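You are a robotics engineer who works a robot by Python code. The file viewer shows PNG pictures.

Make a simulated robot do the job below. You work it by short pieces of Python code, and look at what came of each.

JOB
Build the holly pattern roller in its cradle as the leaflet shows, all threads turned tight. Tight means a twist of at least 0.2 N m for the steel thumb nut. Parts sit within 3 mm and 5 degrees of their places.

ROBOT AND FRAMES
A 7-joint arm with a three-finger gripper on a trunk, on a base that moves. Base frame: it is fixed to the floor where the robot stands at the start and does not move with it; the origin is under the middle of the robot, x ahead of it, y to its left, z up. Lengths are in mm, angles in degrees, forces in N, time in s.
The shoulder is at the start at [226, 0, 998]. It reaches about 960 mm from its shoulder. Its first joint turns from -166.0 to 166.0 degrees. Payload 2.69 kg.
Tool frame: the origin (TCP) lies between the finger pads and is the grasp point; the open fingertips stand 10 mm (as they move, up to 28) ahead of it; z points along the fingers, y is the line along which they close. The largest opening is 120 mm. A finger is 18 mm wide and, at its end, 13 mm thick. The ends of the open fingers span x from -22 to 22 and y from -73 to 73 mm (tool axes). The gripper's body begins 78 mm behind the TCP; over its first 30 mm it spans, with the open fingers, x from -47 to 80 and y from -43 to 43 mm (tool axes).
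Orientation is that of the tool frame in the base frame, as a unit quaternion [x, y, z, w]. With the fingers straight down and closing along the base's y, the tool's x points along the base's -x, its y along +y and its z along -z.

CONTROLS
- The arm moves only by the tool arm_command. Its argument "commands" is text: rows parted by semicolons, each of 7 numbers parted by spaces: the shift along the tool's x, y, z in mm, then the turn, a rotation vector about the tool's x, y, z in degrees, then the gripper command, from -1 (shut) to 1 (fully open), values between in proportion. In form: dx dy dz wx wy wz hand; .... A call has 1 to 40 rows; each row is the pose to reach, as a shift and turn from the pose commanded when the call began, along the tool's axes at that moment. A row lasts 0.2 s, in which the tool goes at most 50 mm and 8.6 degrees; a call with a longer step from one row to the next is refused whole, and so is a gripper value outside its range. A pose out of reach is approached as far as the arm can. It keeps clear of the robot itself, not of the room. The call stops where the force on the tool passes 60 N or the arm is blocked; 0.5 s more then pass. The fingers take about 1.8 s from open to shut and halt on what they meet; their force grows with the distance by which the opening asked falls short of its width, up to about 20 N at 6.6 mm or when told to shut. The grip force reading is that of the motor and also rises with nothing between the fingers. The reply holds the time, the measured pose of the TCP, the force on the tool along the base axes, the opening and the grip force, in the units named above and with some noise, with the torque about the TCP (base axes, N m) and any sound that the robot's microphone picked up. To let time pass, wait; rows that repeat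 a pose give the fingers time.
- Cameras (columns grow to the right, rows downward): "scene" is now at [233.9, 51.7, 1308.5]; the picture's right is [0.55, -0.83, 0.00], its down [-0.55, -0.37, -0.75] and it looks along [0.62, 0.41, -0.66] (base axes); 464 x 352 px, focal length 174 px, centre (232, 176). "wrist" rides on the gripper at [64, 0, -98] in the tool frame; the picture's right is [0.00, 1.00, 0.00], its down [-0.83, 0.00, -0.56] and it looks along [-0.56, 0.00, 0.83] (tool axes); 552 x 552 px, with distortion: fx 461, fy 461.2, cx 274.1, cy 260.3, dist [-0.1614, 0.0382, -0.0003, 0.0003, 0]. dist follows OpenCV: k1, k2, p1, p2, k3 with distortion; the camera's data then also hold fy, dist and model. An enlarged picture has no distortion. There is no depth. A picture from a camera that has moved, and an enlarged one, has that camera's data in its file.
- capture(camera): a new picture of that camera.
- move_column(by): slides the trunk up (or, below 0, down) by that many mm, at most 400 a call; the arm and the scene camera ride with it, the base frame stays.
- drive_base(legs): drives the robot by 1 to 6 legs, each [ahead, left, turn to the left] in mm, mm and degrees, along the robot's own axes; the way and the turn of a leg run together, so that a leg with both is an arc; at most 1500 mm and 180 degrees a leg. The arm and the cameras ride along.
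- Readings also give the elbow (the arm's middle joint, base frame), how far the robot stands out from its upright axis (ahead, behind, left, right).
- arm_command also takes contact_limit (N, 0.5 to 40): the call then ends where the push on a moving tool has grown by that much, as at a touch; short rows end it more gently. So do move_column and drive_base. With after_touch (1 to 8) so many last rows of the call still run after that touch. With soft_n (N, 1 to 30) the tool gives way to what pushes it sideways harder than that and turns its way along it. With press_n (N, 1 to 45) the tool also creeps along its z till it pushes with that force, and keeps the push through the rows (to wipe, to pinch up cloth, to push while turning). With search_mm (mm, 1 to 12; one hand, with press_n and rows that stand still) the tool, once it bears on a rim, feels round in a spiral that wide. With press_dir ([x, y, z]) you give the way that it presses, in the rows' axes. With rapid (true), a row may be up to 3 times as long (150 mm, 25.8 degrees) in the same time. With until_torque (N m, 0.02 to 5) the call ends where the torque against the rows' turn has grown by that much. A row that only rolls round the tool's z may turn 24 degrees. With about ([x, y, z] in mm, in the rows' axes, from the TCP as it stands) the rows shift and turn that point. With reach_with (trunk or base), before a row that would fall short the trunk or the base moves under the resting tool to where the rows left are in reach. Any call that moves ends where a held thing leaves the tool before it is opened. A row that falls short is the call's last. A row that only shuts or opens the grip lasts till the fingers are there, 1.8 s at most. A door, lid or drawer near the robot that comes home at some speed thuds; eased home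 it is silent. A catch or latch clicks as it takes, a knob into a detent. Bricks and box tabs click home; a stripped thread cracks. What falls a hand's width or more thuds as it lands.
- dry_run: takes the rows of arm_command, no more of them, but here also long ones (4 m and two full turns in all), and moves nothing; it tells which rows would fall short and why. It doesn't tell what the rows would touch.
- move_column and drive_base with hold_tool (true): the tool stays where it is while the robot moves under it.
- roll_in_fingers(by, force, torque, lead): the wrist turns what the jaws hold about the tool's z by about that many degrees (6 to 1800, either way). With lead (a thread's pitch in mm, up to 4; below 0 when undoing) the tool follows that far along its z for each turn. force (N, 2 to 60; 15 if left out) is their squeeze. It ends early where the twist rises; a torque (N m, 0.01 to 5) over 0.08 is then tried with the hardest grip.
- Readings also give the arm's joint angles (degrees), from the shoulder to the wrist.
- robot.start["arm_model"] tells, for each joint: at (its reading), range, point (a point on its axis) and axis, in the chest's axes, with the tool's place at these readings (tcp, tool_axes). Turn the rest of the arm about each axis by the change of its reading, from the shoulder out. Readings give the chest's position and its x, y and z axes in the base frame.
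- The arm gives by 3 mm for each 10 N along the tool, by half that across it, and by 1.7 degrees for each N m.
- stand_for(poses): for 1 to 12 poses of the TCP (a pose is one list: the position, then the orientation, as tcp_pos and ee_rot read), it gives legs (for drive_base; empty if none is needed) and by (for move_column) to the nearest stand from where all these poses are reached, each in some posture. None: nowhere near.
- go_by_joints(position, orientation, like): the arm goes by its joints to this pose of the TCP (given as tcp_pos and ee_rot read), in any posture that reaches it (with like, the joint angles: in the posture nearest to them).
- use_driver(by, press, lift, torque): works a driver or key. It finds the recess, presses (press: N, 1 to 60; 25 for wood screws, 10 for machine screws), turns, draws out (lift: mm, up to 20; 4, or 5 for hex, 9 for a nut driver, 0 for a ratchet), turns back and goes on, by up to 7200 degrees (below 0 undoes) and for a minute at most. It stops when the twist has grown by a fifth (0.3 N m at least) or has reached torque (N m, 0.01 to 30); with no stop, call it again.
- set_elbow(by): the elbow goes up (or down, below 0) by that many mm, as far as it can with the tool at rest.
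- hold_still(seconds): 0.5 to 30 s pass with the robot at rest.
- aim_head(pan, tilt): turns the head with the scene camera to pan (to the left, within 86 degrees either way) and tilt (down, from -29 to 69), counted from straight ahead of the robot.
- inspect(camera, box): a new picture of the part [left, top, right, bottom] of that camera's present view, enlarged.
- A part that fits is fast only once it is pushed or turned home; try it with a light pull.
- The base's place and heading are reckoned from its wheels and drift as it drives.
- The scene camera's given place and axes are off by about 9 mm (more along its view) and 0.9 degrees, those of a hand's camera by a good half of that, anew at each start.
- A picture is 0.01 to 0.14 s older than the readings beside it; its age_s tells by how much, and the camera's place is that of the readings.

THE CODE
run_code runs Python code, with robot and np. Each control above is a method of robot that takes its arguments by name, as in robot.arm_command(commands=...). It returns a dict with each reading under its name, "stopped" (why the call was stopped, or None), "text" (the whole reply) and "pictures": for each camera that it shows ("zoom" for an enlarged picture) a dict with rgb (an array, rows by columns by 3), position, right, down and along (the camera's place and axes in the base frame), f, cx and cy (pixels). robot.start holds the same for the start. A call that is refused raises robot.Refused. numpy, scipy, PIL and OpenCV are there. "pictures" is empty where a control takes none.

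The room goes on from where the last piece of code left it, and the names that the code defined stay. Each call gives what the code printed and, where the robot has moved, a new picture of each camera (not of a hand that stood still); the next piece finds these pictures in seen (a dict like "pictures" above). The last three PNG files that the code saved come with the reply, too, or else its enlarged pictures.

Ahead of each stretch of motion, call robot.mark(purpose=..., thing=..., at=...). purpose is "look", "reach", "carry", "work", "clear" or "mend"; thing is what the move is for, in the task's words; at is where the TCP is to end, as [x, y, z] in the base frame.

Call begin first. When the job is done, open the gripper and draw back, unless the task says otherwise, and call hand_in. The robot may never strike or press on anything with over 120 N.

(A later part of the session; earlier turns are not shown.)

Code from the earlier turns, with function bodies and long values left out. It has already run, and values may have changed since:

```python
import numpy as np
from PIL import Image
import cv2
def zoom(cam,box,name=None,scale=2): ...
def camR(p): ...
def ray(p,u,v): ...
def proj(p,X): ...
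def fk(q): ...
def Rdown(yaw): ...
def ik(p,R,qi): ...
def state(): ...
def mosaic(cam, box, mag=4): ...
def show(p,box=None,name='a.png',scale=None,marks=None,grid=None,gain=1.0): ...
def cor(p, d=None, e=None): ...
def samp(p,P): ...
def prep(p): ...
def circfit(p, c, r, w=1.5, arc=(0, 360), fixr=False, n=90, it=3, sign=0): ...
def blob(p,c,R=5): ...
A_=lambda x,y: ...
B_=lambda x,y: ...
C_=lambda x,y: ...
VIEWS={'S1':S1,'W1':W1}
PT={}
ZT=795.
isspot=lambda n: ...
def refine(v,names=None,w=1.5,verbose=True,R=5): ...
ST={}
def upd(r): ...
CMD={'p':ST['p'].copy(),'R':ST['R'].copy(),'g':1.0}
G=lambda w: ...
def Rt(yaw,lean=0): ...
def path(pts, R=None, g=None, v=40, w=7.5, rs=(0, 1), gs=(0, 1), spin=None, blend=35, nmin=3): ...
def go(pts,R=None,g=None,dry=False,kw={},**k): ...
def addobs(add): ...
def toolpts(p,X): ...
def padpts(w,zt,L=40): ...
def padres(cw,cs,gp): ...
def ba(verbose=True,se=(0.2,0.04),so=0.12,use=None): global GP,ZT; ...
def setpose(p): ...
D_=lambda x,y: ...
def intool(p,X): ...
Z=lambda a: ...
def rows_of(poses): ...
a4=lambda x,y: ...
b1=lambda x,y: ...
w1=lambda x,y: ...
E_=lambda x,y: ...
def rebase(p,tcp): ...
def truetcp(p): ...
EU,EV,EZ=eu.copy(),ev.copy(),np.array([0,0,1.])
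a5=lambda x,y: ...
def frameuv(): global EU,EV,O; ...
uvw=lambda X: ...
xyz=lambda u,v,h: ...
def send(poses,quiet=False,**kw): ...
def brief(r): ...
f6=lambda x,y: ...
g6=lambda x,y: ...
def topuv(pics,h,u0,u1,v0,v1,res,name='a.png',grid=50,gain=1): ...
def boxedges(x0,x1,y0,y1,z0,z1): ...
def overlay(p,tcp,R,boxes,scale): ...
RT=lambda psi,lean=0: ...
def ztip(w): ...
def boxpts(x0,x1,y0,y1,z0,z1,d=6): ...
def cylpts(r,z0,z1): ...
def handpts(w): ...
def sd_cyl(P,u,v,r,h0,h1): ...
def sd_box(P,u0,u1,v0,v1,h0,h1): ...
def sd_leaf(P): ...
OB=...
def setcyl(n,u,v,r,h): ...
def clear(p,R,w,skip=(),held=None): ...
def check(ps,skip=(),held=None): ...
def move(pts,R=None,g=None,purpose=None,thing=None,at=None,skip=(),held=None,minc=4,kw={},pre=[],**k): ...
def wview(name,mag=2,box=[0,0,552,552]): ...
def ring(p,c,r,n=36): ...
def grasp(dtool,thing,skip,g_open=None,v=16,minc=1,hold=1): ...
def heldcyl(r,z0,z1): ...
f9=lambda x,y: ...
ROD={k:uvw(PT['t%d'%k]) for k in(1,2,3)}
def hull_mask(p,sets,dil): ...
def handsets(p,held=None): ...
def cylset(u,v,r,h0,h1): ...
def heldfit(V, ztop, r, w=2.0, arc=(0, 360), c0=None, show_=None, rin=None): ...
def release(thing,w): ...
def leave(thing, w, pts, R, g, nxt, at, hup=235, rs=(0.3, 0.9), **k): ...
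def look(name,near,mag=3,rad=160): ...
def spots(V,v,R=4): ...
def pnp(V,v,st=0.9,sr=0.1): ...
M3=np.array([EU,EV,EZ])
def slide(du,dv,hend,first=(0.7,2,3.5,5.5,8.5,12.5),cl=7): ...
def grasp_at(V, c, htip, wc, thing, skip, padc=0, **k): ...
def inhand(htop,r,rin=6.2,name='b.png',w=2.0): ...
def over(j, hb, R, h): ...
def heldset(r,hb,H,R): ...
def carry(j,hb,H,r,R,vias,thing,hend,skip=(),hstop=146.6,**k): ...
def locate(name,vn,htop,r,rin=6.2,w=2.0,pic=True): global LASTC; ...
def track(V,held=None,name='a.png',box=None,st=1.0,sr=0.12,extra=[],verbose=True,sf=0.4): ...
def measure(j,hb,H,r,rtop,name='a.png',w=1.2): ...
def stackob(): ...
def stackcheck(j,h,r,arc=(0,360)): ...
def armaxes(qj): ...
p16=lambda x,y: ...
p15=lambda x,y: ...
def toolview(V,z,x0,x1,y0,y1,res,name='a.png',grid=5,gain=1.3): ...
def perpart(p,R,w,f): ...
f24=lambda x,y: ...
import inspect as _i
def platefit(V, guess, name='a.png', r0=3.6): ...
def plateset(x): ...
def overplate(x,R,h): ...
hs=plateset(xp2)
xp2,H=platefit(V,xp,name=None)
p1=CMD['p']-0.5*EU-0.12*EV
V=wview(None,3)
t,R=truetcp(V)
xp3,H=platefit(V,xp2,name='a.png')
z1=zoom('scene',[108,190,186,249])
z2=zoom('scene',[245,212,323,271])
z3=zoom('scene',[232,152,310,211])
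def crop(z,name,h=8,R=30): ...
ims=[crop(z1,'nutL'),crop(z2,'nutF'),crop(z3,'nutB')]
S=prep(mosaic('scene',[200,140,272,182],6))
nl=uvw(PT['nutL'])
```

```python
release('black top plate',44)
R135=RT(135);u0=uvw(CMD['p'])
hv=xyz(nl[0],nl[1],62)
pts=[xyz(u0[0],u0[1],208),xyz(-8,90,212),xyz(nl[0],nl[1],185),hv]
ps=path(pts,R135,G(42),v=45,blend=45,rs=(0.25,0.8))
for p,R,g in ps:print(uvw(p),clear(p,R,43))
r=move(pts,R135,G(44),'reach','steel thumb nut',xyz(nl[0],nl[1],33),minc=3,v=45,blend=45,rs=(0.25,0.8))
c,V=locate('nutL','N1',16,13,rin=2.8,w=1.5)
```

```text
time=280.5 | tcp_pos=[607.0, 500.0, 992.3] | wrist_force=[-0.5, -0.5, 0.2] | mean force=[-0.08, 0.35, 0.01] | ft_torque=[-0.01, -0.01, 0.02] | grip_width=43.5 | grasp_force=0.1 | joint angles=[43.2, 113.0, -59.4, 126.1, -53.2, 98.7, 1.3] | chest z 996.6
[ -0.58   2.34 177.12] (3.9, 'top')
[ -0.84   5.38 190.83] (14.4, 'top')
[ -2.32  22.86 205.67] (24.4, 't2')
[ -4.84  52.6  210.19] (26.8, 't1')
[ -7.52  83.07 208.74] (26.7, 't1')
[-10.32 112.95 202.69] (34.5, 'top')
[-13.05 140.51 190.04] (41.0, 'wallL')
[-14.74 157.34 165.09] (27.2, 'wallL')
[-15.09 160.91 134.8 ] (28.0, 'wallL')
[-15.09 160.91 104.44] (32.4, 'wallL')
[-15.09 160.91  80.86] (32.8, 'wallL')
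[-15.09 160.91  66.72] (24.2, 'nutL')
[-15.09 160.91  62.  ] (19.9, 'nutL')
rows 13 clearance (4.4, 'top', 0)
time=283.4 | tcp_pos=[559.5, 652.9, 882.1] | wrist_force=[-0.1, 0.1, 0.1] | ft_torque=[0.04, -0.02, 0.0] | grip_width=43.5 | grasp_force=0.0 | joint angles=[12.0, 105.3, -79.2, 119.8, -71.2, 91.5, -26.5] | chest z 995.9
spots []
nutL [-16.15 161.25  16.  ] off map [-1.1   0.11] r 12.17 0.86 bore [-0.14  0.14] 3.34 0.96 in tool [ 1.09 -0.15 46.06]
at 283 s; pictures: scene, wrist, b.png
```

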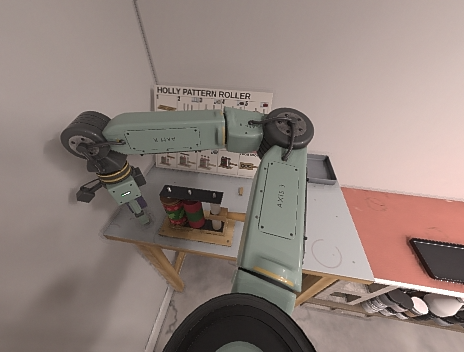

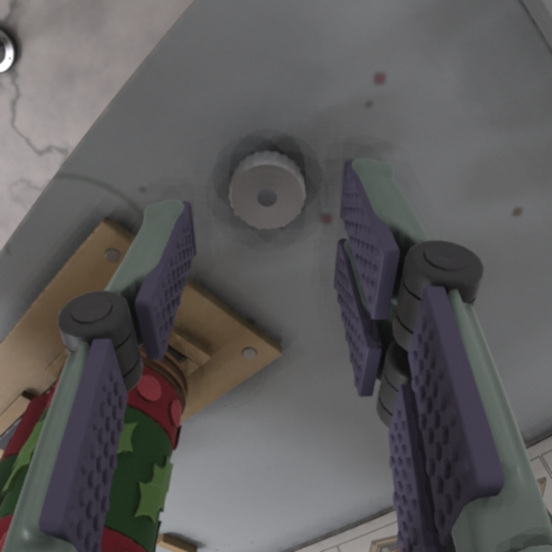

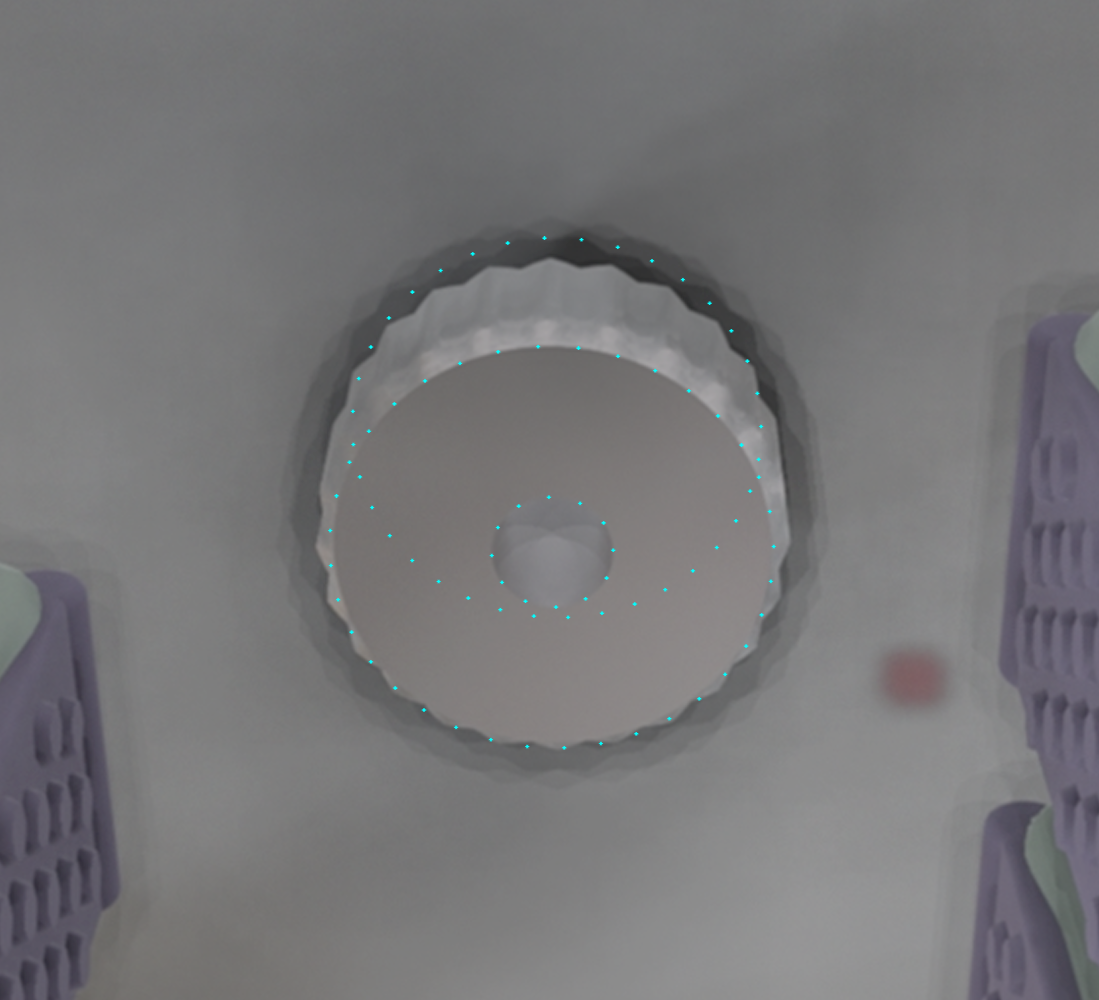

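```python
e=track(V,None,name='a.png');q=cor(V);t,R=truetcp(V)
c,rf,m,sh=circfit(q,c,12.15,0.8);print(uvw(c),rf,sh,'tcp',uvw(t),'in tool',intool(V,c))
```

```text
e [ 0.51  0.78 -1.78  0.08 -0.03  0.08] frame [0. 0. 0.] n 110 inl 0.9 {'bu-1': -0.03, 'bu1': 0.01, 'bv1': -0.05, 'iu-1': -0.2, 'iv-1': -0.19, 'iv1': 0.2, 'scrBL': -0.16, 'scrFL': 0.11}
[-15.19 161.02  16.  ] 12.345973530557602 0.8444444444444444 tcp [-14.91 161.19  64.07] in tool [ 0.09 -0.2  48.07]
at 283 s; pictures: a.png
```

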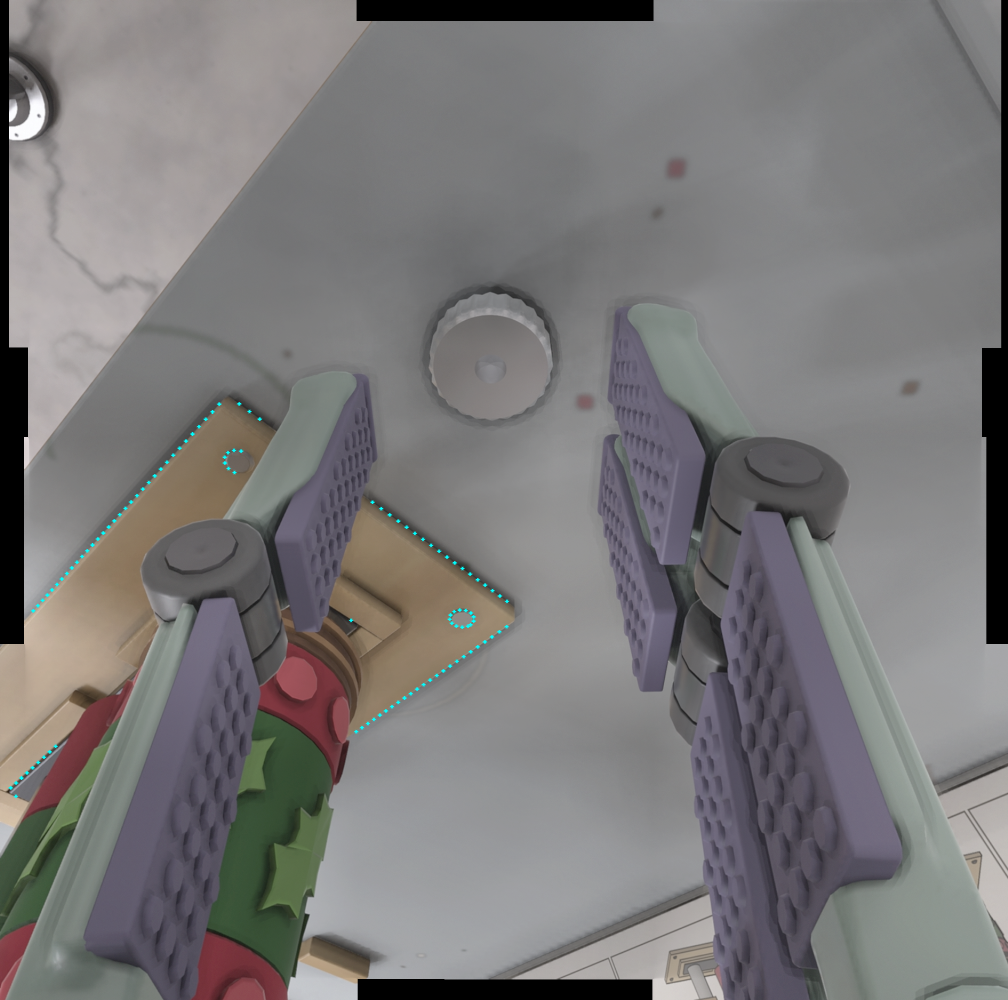

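```python
LASTC=c.copy()
r=grasp_at(V,c,4.8,26,'steel thumb nut',['nutL'],g_open=G(38))
V=wview(None,3);e=track(V,None,name=None);q=cor(V);t,R=truetcp(V)
def nutin(V,zt=17,name='b.png'):
    q=cor(V);t,R=truetcp(V);c=t+R@np.array([0,0.3,zt])
    c,rf,m,sh=circfit(q,c,12.3,1.2);c,rf,m,sh=circfit(q,c,rf,0.5);c2,r2,m2,s2=circfit(q,c,3.38,0.6)
    print('tcp',uvw(t),'top in tool',(c-t)@R,'r',round(rf,2),round(sh,2),'bore',(c2-t)@R,round(r2,2),round(s2,2),'bore uvw',uvw(c2))
    uv=ring(q,c,20);show(V,[*uv.min(0),*uv.max(0)],name,None,marks=np.vstack([ring(q,c,rf),ring(q,c2,r2,12)]),gain=1.3)
    return c,c2
c,c2=nutin(V,uvw(t)[2]-16)
```

```text
arm err [0.18 0.28 2.07] move [ -0.16   0.01 -29.92]
clearance (26.6, 'cradle', 1)
time=285.1 | tcp_pos=[558.7, 653.5, 853.5] | wrist_force=[0.2, 0.2, -0.1] | mean force=[-0.1, -0.21, -0.09] | ft_torque=[-0.01, -0.01, 0.0] | grip_width=25.1 | grasp_force=20.4 | joint angles=[11.9, 103.4, -82.6, 121.2, -74.5, 89.3, -25.9] | chest z 995.9
e [ 0.91  0.86 -0.89  0.06 -0.02  0.06] frame [0. 0. 0.] n 88 inl 0.81 {'bu-1': -0.01, 'bu1': 0.0, 'bv1': -0.11, 'gap1': -0.53, 'scrBL': -0.07, 'scrFL': 0.05}
tcp [-14.57 161.33  33.83] top in tool [ 0.14  0.09 17.83] r 12.29 0.92 bore [ 0.24  0.17 17.83] 3.39 1.0 bore uvw [-14.67 161.59  16.  ]
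at 285 s; pictures: scene, wrist, b.png
```

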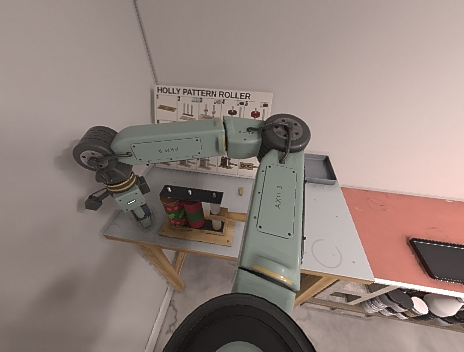

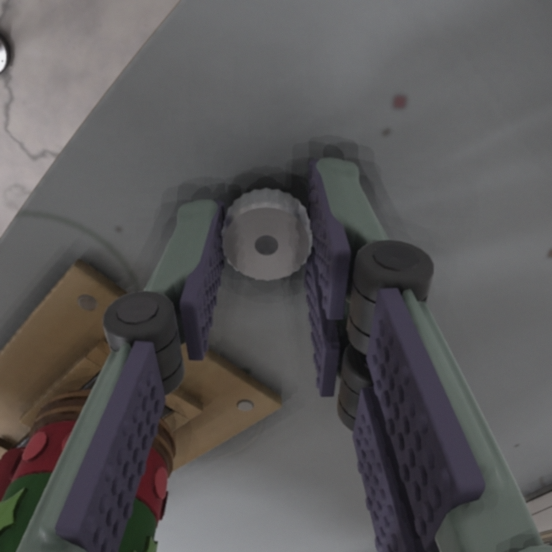

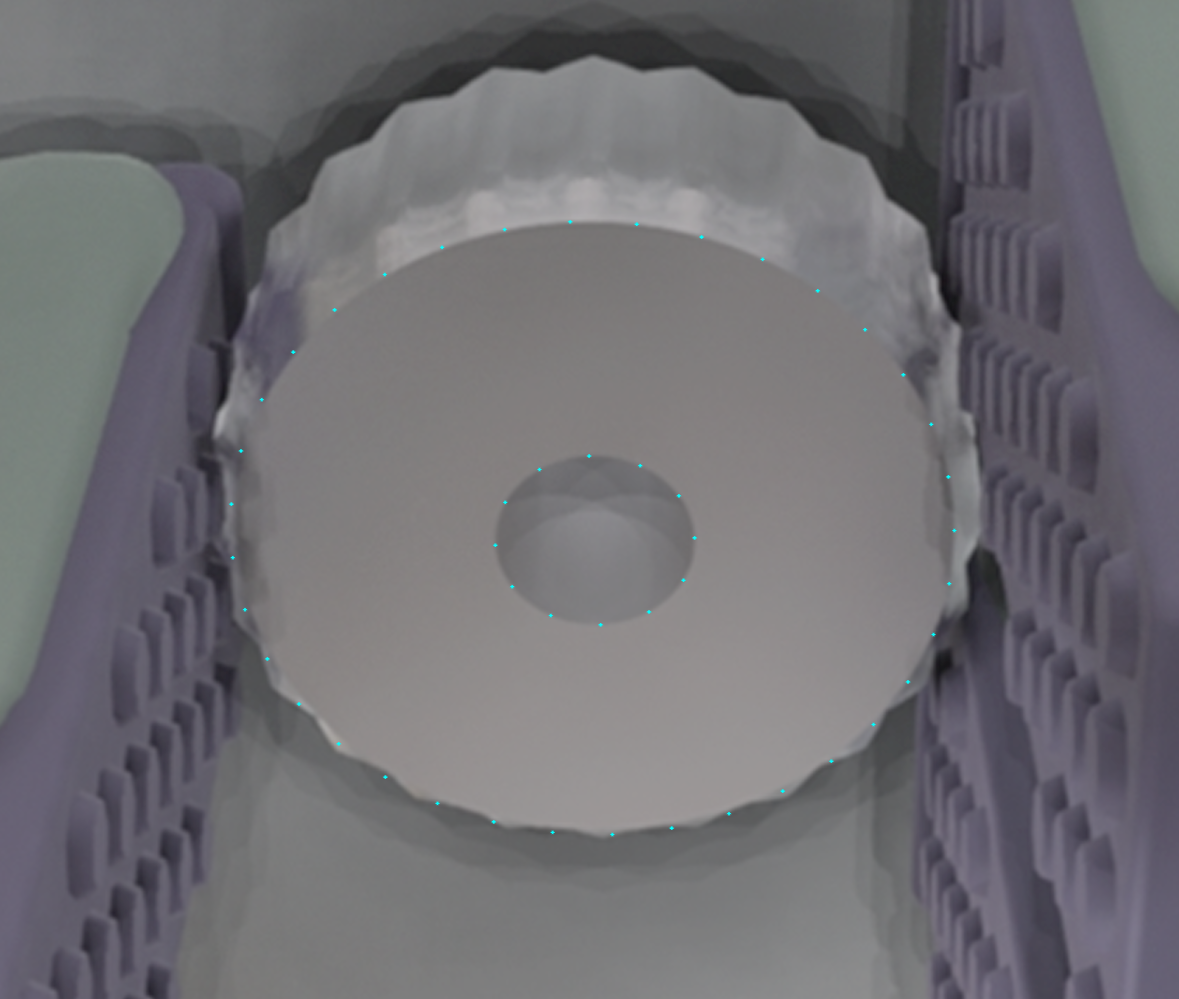

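```python
OB.pop('nutL');hb=np.array([0.15,0.12,33.8]);hsn=heldset(13,hb,16,R135)
hv=over(2,hb,R135,163);print(uvw(hv))
pts=[xyz(nl[0],nl[1],180),xyz(-7,100,222),hv+[0,0,22],hv]
ps=path(pts,R135,None,v=42,blend=45)
for p,R,g in ps:print(uvw(p),clear(p,R,25,['t2'],hsn))
r=move(pts,R135,None,'carry','steel thumb nut',over(2,hb,R135,157),skip=['t2'],held=hsn,v=42,blend=45)
V=wview(None,3);e=track(V,hsn,name='a.png');c,c2=nutin(V,17.8);print(V['rod'])
```

```text
[ -0.1    3.86 196.8 ]
[-15.24 160.92  39.17] (29.1, 'st1_5')
[-15.22 160.92  60.43] (32.5, 'st1_5')
[-15.18 160.91  95.42] (32.8, 'wallL')
[-15.14 160.91 134.4 ] (32.8, 'wallL')
[-14.18 153.93 172.45] (39.8, 'wallL')
[-10.9  129.3  201.74] (39.0, 'top')
[ -6.97  93.87 216.98] (32.2, 't1')
[ -3.79  55.3  220.51] (28.7, 't1')
[ -1.31  20.75 216.36] (30.3, 't1')
[ -0.16   4.7  203.79] (21.0, 'top')
[ -0.1    3.86 196.8 ] (14.0, 'top')
rows 11 clearance (14.0, 'top', 10)
time=287.8 | tcp_pos=[608.7, 504.2, 1019.0] | wrist_force=[-0.5, 0.7, -0.4] | ft_torque=[0.0, 0.0, -0.01] | grip_width=25.1 | grasp_force=20.0 | joint angles=[37.7, 108.1, -54.7, 122.7, -54.1, 107.2, -39.6] | chest z 997.8
e [ 0.61  0.33 -0.58  0.03  0.03 -0.03] frame [-0.03 -0.24 -0.01] n 136 inl 0.9 {'bu-1': -0.02, 'bv-1': -0.03, 'bv1': -0.65, 'gap1': -0.12, 'iu-1': -0.17, 'rod1t-1': 0.03, 'rod1t1': -0.13, 'rodtip1': -0.22, 'scrFR': -0.05}
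tcp [  0.79   4.36 198.2 ] top in tool [ 0.24  0.23 17.8 ] r 12.22 0.96 bore [ 0.25  0.23 17.8 ] 3.38 1.0 bore uvw [  0.75   4.64 180.4 ]
{1: array([  0.1 ,  55.78, 158.12]), 2: array([ -0.15,   3.81, 158.1 ]), 3: array([ -0.1 , -56.16, 158.22])}
at 288 s; pictures: scene, wrist, a.png, b.png
```

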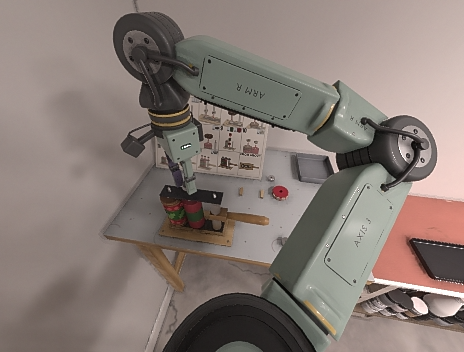

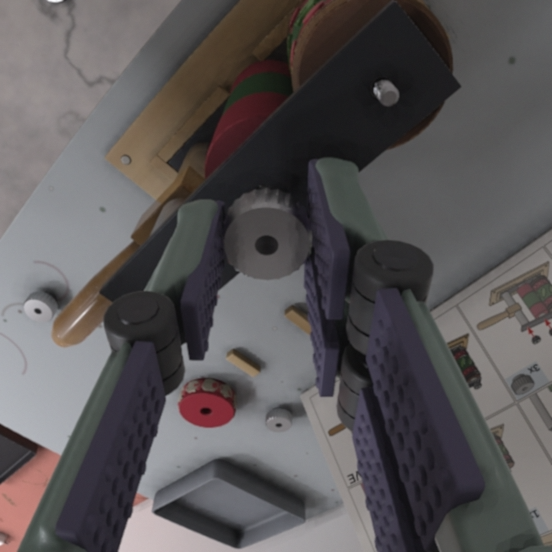

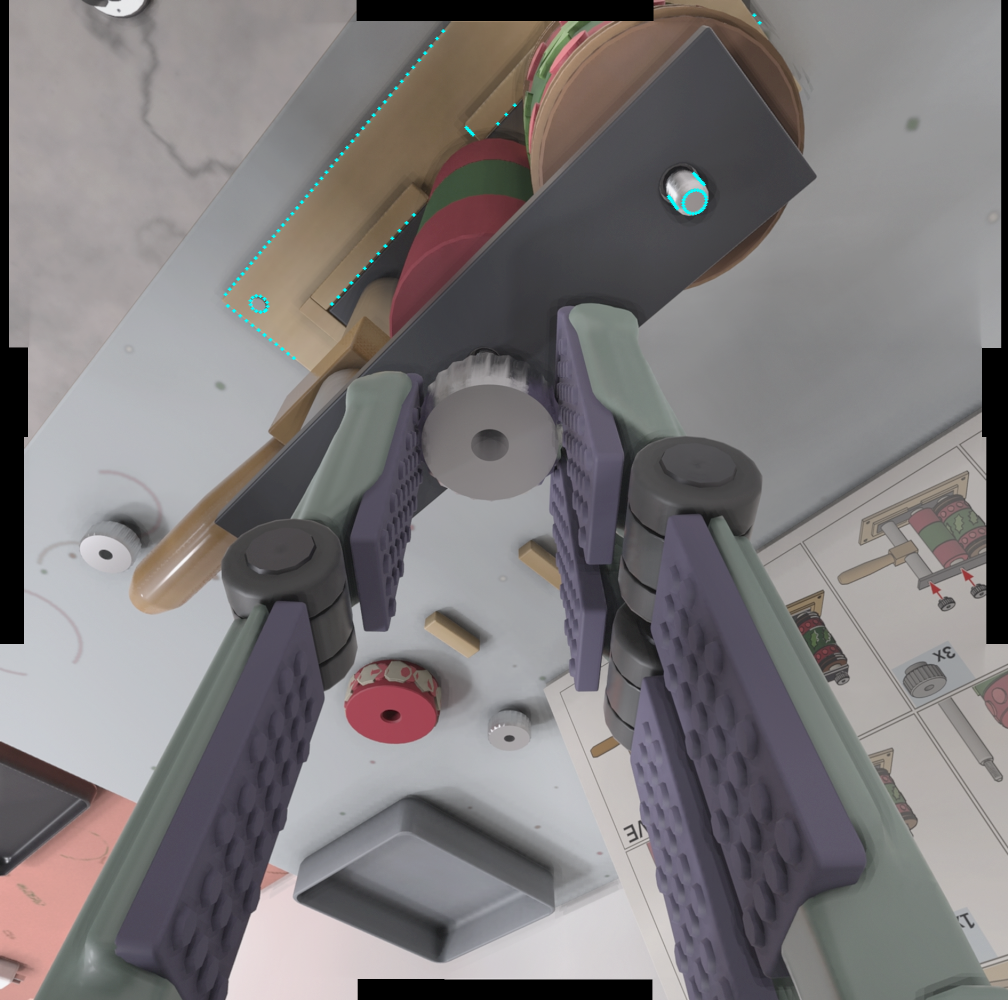

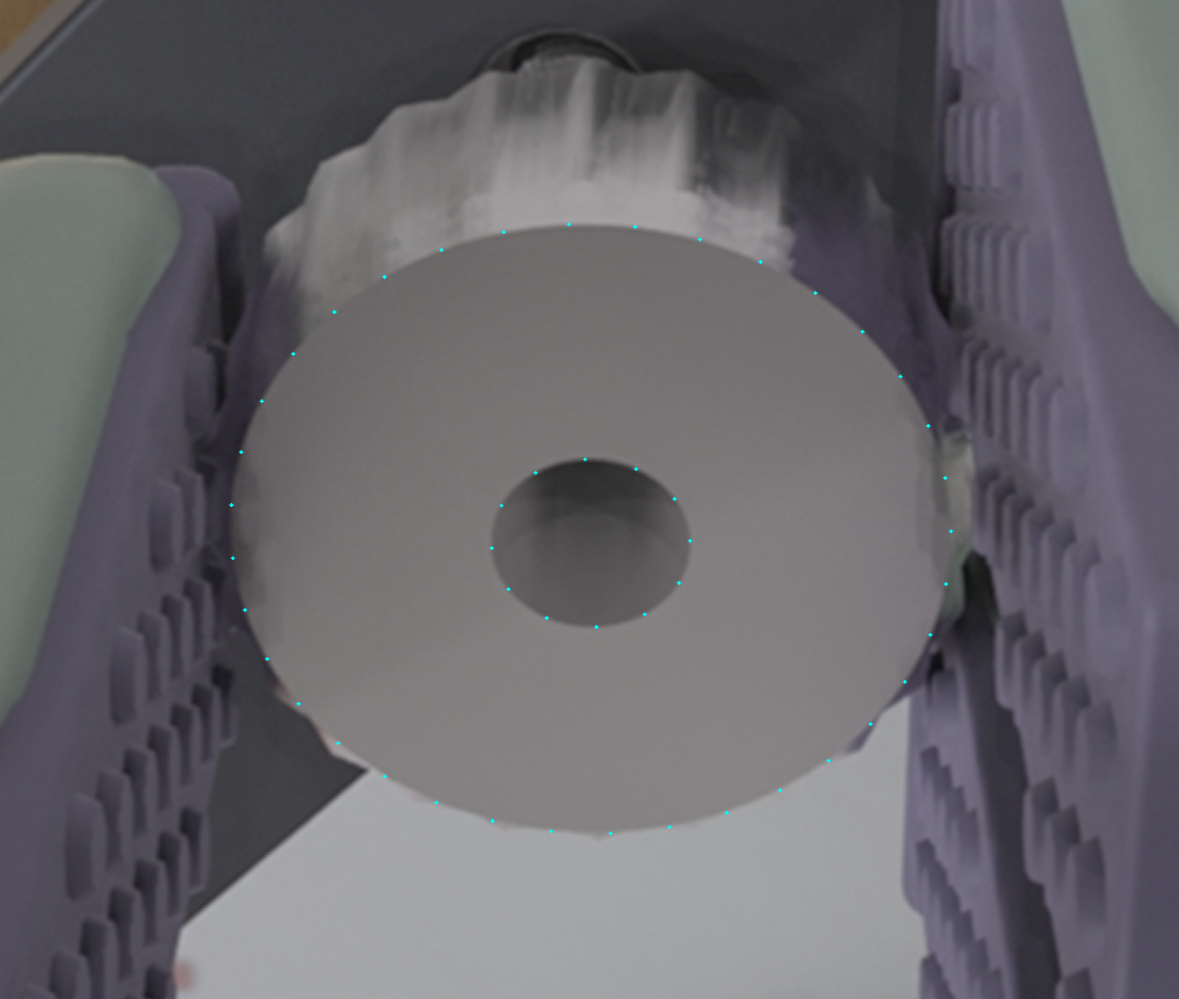

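```python
t,R=truetcp(V);err=M3@(t-CMD['p']);d=(V['rod'][2]-uvw(c2))[:2]+0.35*err[:2];print(err,d)
p1=CMD['p']+d[0]*EU+d[1]*EV;R=CMD['R'].copy()
robot.mark(purpose='carry',thing='steel thumb nut',at=(p1-7*EZ).round(1).tolist())
r=send([(p1-x*EZ,R,-1) for x in (1.2,2.6,4,5,6,7,8,9,10,11)],contact_limit=3)
print(uvw(CMD['p']),uvw(ST['p']))
V=wview(None,3);e=track(V,hsn,name=None);c,c2=nutin(V,17.8);print(V['rod'])
S=prep(mosaic('scene',[150,172,227,230],6));show(S,None,'a.png',None,gain=1.3)
```

```text
[0.89 0.5  1.4 ] [-0.59 -0.66]
time=290.6 | tcp_pos=[607.8, 502.1, 1005.0] | wrist_force=[-1.1, 1.5, -1.4] | ft_torque=[0.07, 0.05, -0.01] | grip_width=25.1 | grasp_force=19.5 | joint angles=[38.3, 106.9, -55.6, 124.3, -55.1, 106.4, -39.5] | chest z 997.8 stopped in row 10: the force on the tool changed by as much as was asked; the commanded pose now lies on the row's line, as far along as the tool got
[ -0.69   3.19 185.11] [  0.28   2.4  185.11]
e [ 0.7   0.84 -0.85  0.16 -0.01  0.09] frame [ 0.18 -0.49  0.05] n 138 inl 0.85 {'bu-1': -0.01, 'bv-1': 0.01, 'bv1': -0.44, 'gap1': -0.32, 'iu-1': -0.14, 'iv-1': -0.46, 'rod1t-1': -0.0, 'rod1t1': -0.11, 'rodtip1': -0.23, 'scrFR': -0.12}
tcp [  0.47   3.14 186.47] top in tool [ 0.25  0.22 17.8 ] r 12.23 0.96 bore [ 0.29  0.22 17.8 ] 3.38 1.0 bore uvw [  0.38   3.46 168.67]
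{1: array([  0.37,  55.53, 158.12]), 2: array([  0.06,   3.56, 158.1 ]), 3: array([  0.06, -56.41, 158.22])}
at 291 s; pictures: scene, wrist, b.png, a.png
```

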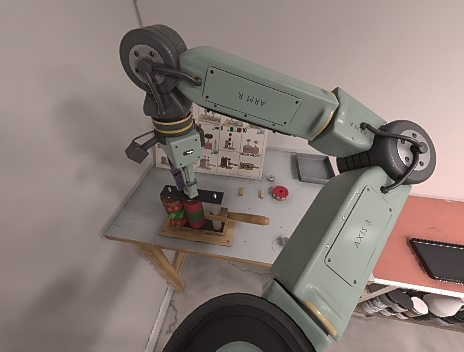

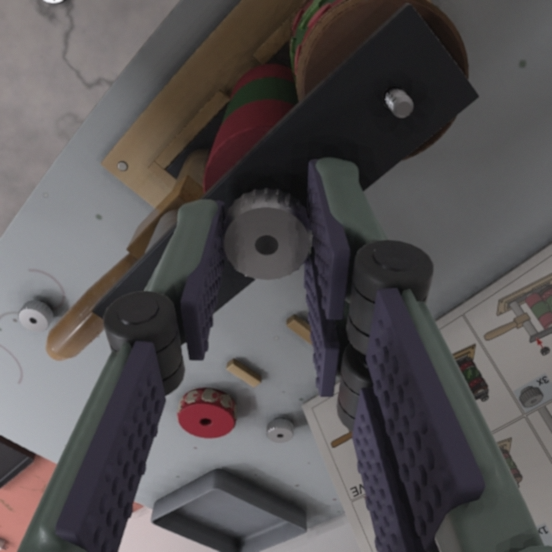

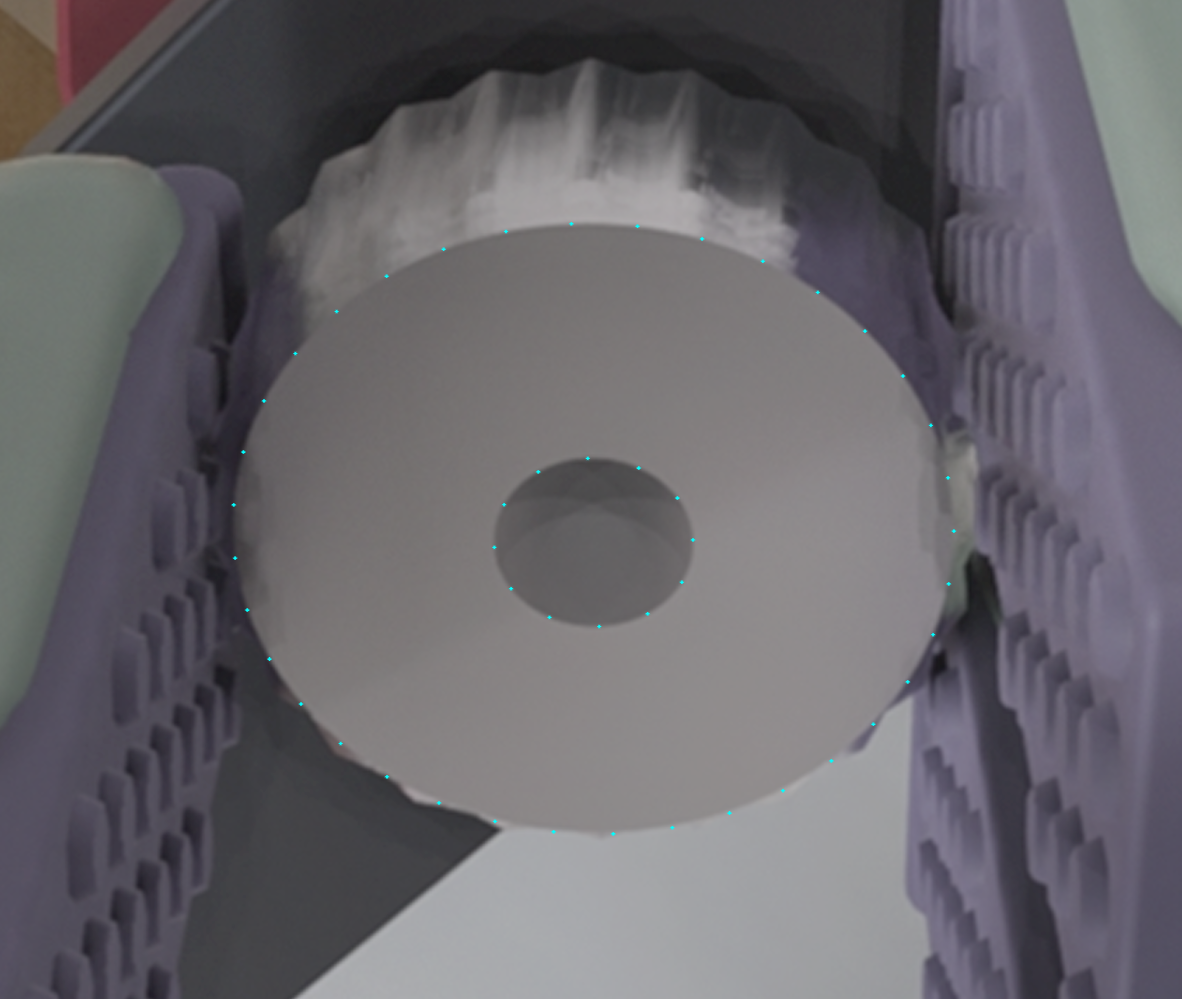

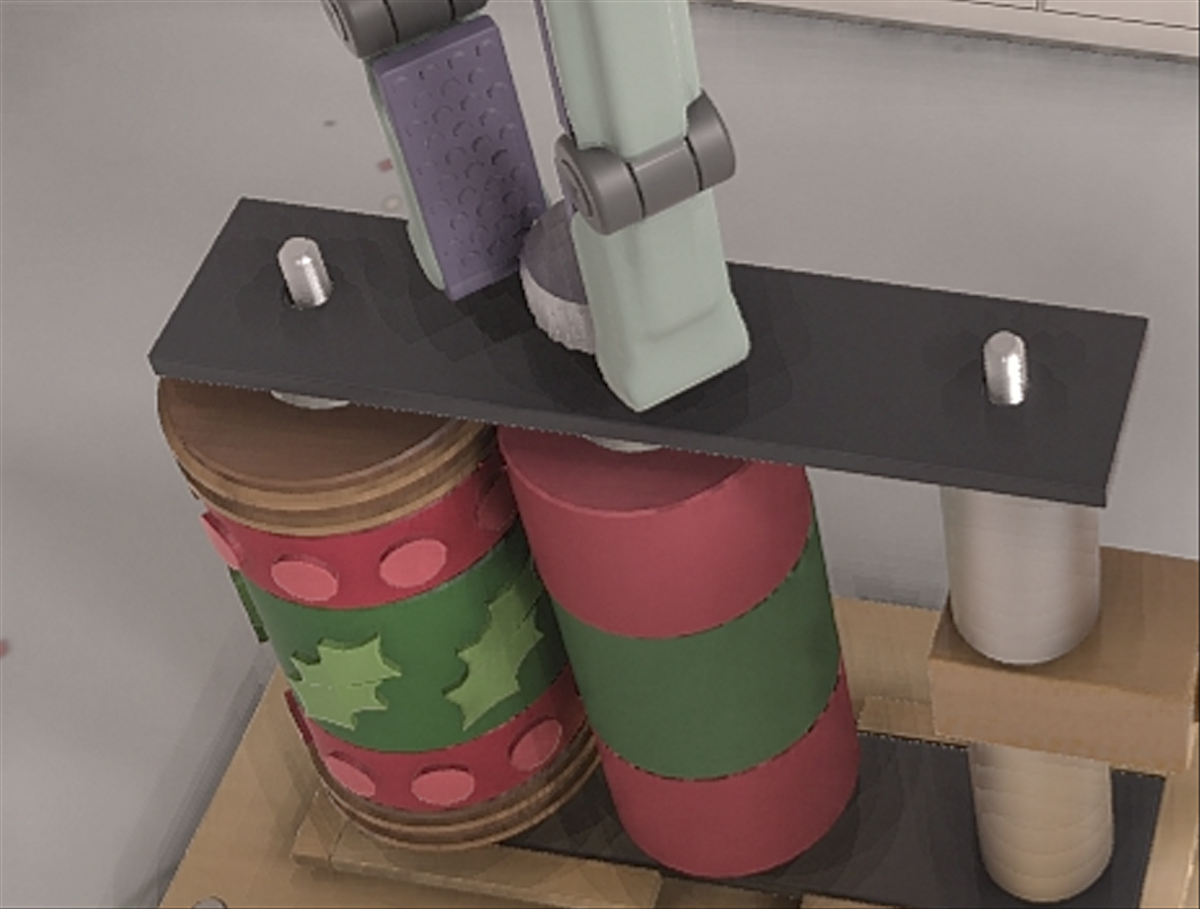

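```python
robot.mark(purpose='work',thing='steel thumb nut',at=(CMD['p']-4*EZ).round(1).tolist())
r=robot.roll_in_fingers(by=720,force=15,torque=0.3,lead=1.0);upd(r);print(r['text'])
def psi_of(R):x=M3@R[:,0];return np.degrees(np.arctan2(x[1],x[0]))
print(uvw(ST['p']),psi_of(ST['R']))
```

```text
time: 327.1
tcp_pos: [608.2, 501.9, 1003.7]
ee_rot: [0.958, -0.285, 0.0, -0.009]
wrist_force: [0.0, 0.1, 0.1]
mean force: [0.3, -0.08, 0.05]
ft_torque: [0.01, 0.04, -0.01]
grip_width: 38.1
grasp_force: 0.0
joint angles: [50.5, 123.7, -60.8, 125.2, -47.0, 89.8, 128.5]
elbow: [612.9, 137.5, 1207.4]
trunk travel left (down, up): [-574.0, 40.0]
robot x, y, heading: [147.7, 253.4, 11.3]
stands out: [569.0, 306.0, 306.0, 306.0]
chest position: [272.2, 277.3, 997.9]
chest axes: [[0.9803, 0.1976, 0.0], [-0.1976, 0.9803, 0.0], [0.0, 0.0, 1.0]]
head pan, tilt: [10.0, 45.1]
fingers rolled: 720.0
strokes: 5
[  0.63   2.13 183.81] -45.22416775250102
at 327 s; pictures: scene, wrist
```

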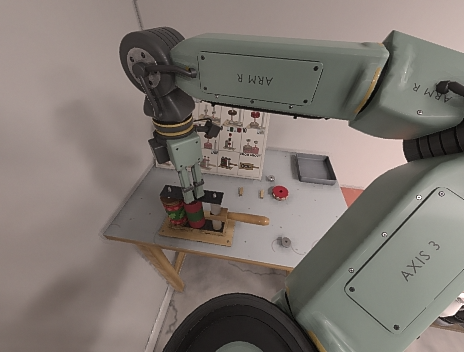

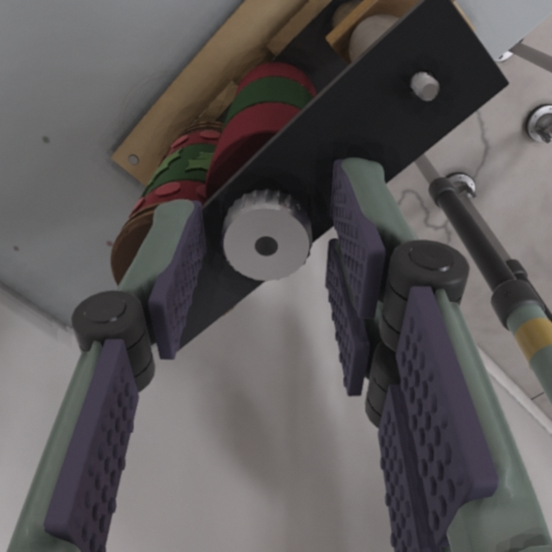

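```python
def sync(w=None):
    CMD.update(p=ST['p'].copy(),R=ST['R'].copy(),g=G(ST['w']))
sync()
V=wview(None,3);e=track(V,heldset(13,hb,16,CMD['R']),name='a.png',st=1.5,sr=0.3) if 'st' in _i.signature(track).parameters else track(V,hsn,name='a.png')
c,c2=nutin(V,17.8);print(V['rod'])
def nuth(V,j,h0):
    q=cor(V);rj=V['rod'][j] if 'rod' in V else ROD[j];c0=xyz(rj[0],rj[1],h0);c,rf,m,sh=circfit(q,c0,12.25,1.5);c,rf,m,sh=circfit(q,c,rf,0.5);c2,r2,m2,s2=circfit(q,c,3.38,0.6)
    o,dv=ray(q,*proj(q,c2)[0]);k=((c0-o)[:2]@dv[:2])/(dv[:2]@dv[:2]);X=o+k*dv
    print('nut',j,'top by ray',uvw(X),'by size',round(uvw(o+(c-o)*12.27/rf)[2],1),round(sh,2),round(s2,2));return uvw(X)
nuth(V,2,166.5)
S=prep(mosaic('scene',[150,172,227,230],6));show(S,None,'c.png',None,gain=1.3)
```

```text
e [-1.09  1.63  0.07  0.06 -0.11  0.05] frame [ 0.03 -0.2  -0.01] n 179 inl 0.79 {'bu-1': 0.07, 'bu1': -0.02, 'bv-1': 0.24, 'bv1': 0.01, 'gap-1': -0.27, 'iu-1': 0.75, 'iu1': -0.38, 'rod3t-1': 0.02, 'rod3t1': -0.02, 'rodtip3': -0.16, 'scrBL': 0.03, 'scrFR': -0.03}
tcp [  0.18   3.78 184.75] top in tool [-0.09  0.16 17.8 ] r 12.24 0.93 bore [-0.04  0.14 17.8 ] 3.38 1.0 bore uvw [  0.19   3.96 166.95]
{1: array([  0.16,  55.82, 158.12]), 2: array([ -0.1 ,   3.84, 158.1 ]), 3: array([ -0.04, -56.13, 158.22])}
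nut 2 top by ray [  0.12   4.04 166.78] by size 166.7 0.93 1.0
at 327 s; pictures: a.png, b.png, c.png
```

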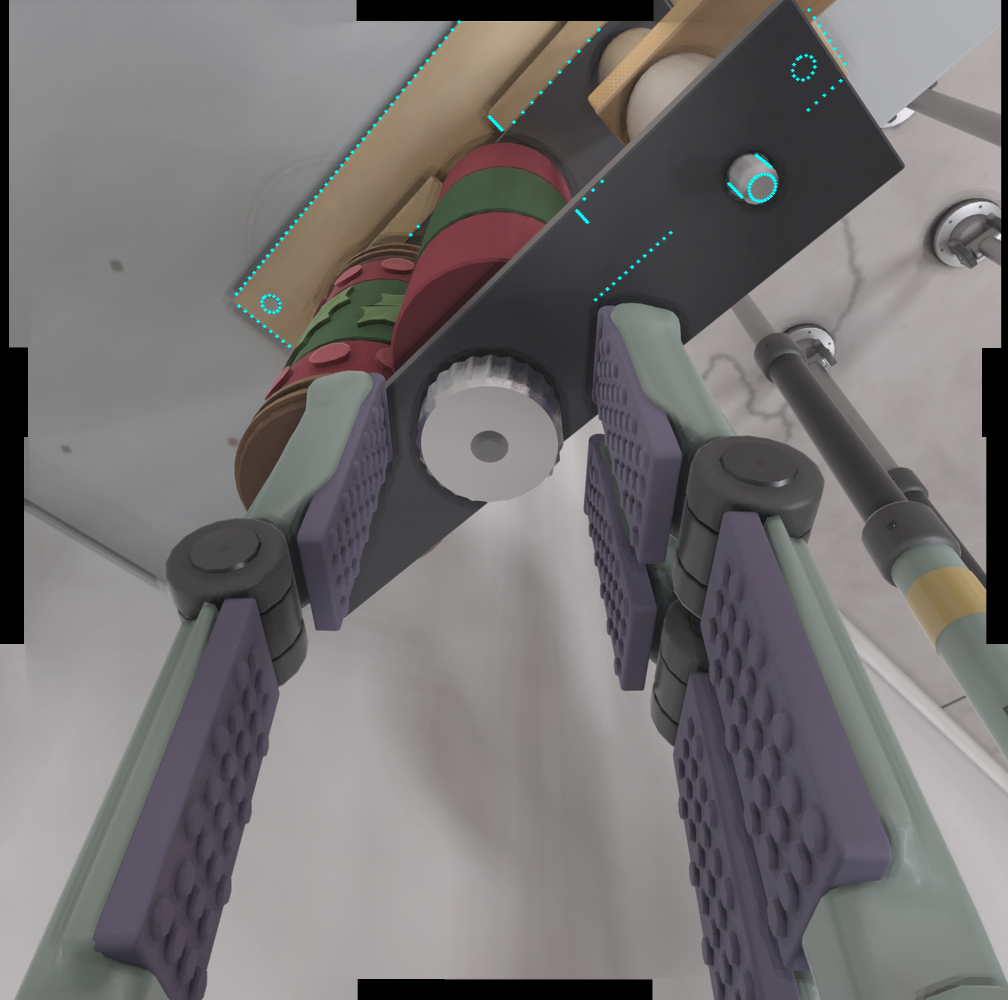

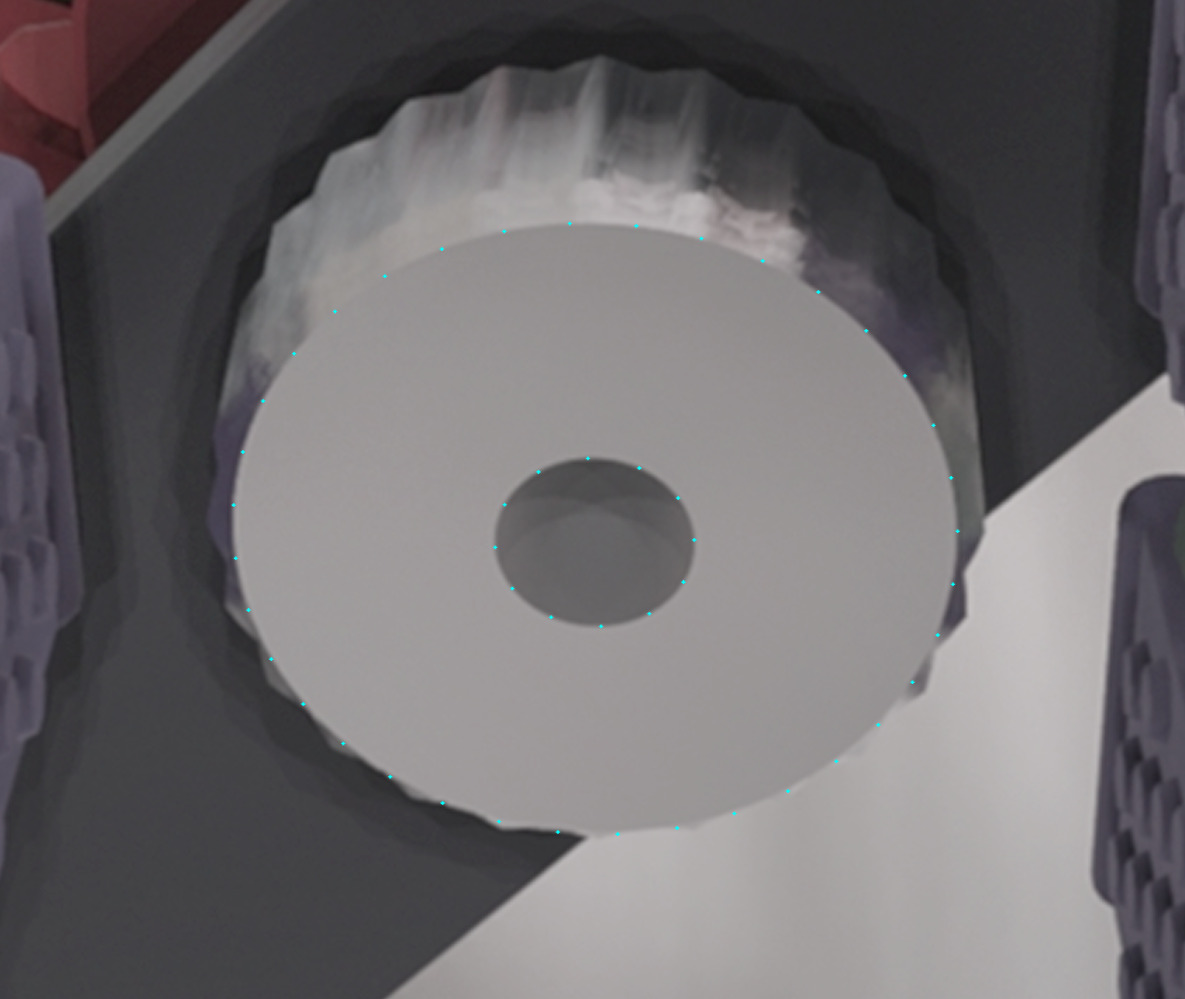

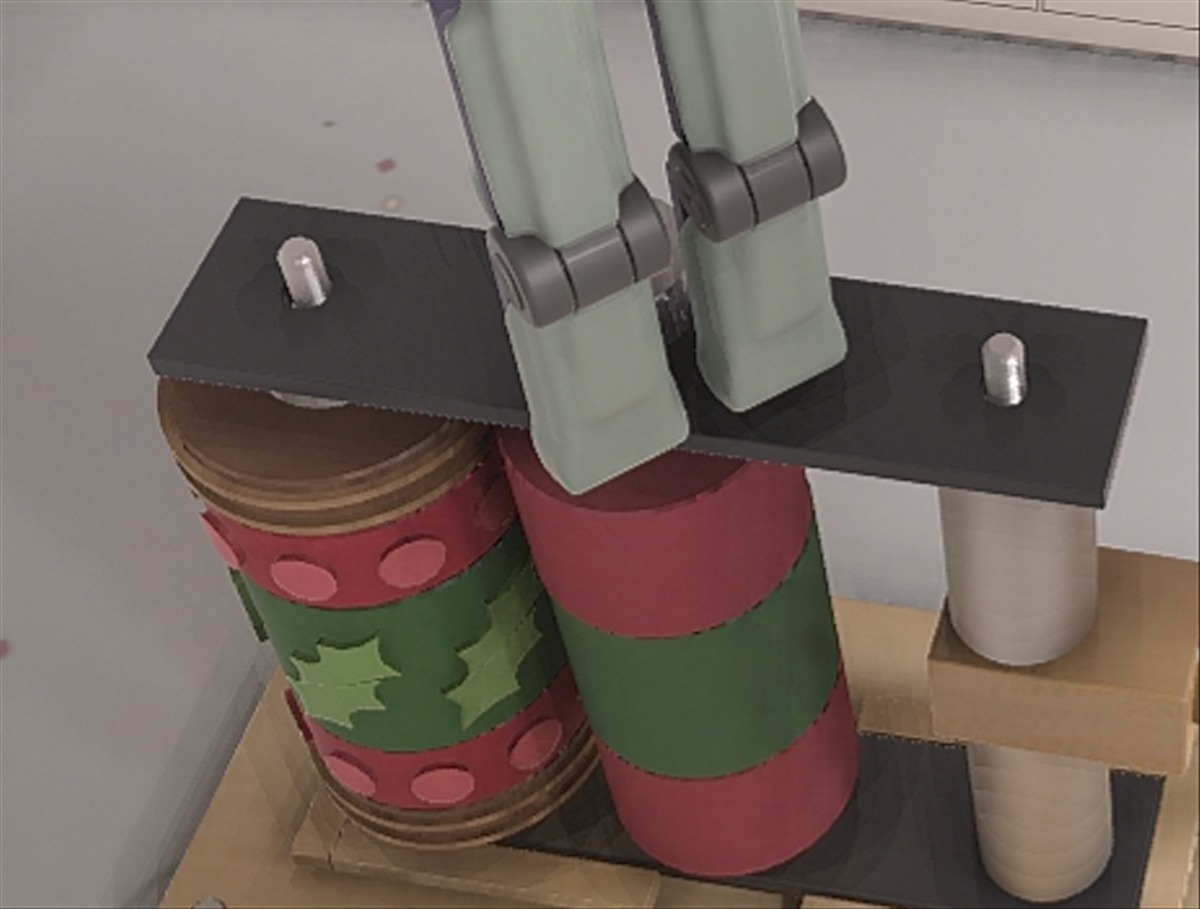

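```python
robot.mark(purpose='work',thing='steel thumb nut',at=(CMD['p']-2.5*EZ).round(1).tolist())
r=robot.roll_in_fingers(by=1440,force=15,torque=0.3,lead=1.0);upd(r);print(r['text'])
print(uvw(ST['p']),psi_of(ST['R']));sync()
```

```text
time: 402.3
tcp_pos: [606.0, 501.8, 1001.0]
ee_rot: [0.88, 0.475, 0.001, -0.004]
wrist_force: [0.2, 0.7, 0.3]
mean force: [0.06, 0.5, -0.06]
ft_torque: [0.01, 0.01, 0.01]
grip_width: 38.2
grasp_force: 0.0
joint angles: [46.2, 117.9, -59.9, 125.1, -50.1, 94.9, 43.2]
elbow: [642.5, 145.9, 1178.3]
trunk travel left (down, up): [-573.0, 40.0]
robot x, y, heading: [147.7, 253.4, 11.3]
stands out: [568.0, 306.0, 306.0, 306.0]
chest position: [271.5, 276.9, 996.1]
chest axes: [[0.9803, 0.1976, 0.0], [-0.1976, 0.9803, 0.0], [0.0, 0.0, 1.0]]
head pan, tilt: [10.0, 45.1]
fingers rolled: 990.0
strokes: 8
[ -1.54   2.49 181.11] 44.625183797207875
at 402 s; pictures: scene, wrist
```

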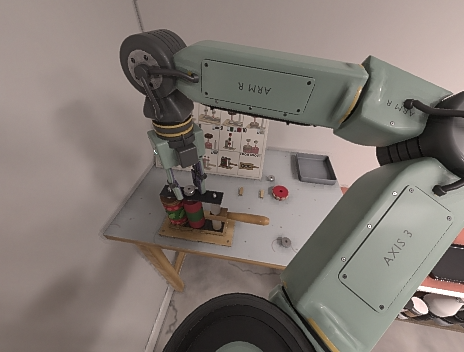

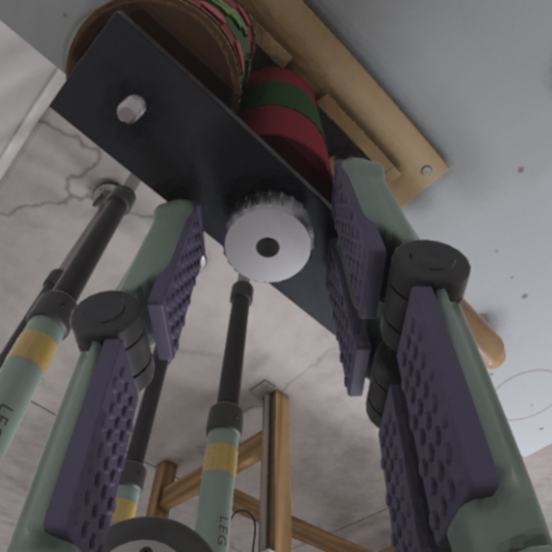

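```python
print({k:v for k,v in r.items() if k not in('text','pictures')})
V=wview(None,3);e=track(V,heldset(13,hb,16,CMD['R']),name='a.png',st=1.5,sr=0.3)
c,c2=nutin(V,17.8);print(V['rod']);nuth(V,2,164.5)
S=prep(mosaic('scene',[150,172,227,230],6));show(S,None,'c.png',None,gain=1.3)
```

```text
{'stopped': None, 'time': 402.3, 'tcp_pos': [606.0, 501.8, 1001.0], 'ee_rot': [0.88, 0.475, 0.001, -0.004], 'wrist_force': [0.2, 0.7, 0.3], 'mean force': [0.06, 0.5, -0.06], 'ft_torque': [0.01, 0.01, 0.01], 'grip_width': 38.2, 'grasp_force': 0.0, 'joint angles': [46.2, 117.9, -59.9, 125.1, -50.1, 94.9, 43.2], 'elbow': [642.5, 145.9, 1178.3], 'trunk travel left (down, up)': [-573.0, 40.0], 'robot x, y, heading': [147.7, 253.4, 11.3], 'stands out': [568.0, 306.0, 306.0, 306.0], 'chest position': [271.5, 276.9, 996.1], 'chest axes': [[0.9803, 0.1976, 0.0], [-0.1976, 0.9803, 0.0], [0.0, 0.0, 1.0]], 'head pan, tilt': [10.0, 45.1], 'fingers rolled': 990.0, 'strokes': 8}
e [-0.78 -1.16 -0.89  0.01 -0.1  -0.02] frame [-0.05 -0.29 -0.01] n 134 inl 0.91 {'bu-1': -0.3, 'bu1': 0.01, 'bv-1': -0.04, 'gap1': 0.32, 'iu1': 0.08, 'rod1t-1': 0.06, 'rod1t1': 0.02, 'rodtip1': -0.1, 'scrBR': -0.06}
tcp [ -0.94   3.91 181.23] top in tool [-0.5  0.5 17.8] r 12.38 0.96 bore [-0.48  0.53 17.8 ] 3.4 1.0 bore uvw [ -0.89   3.28 163.43]
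{1: array([  0.08,  55.73, 158.12]), 2: array([ -0.17,   3.76, 158.1 ]), 3: array([ -0.11, -56.21, 158.22])}
nut 2 top by ray [ -0.26   3.86 164.77] by size 164.4 0.96 1.0
at 402 s; pictures: a.png, b.png, c.png
```

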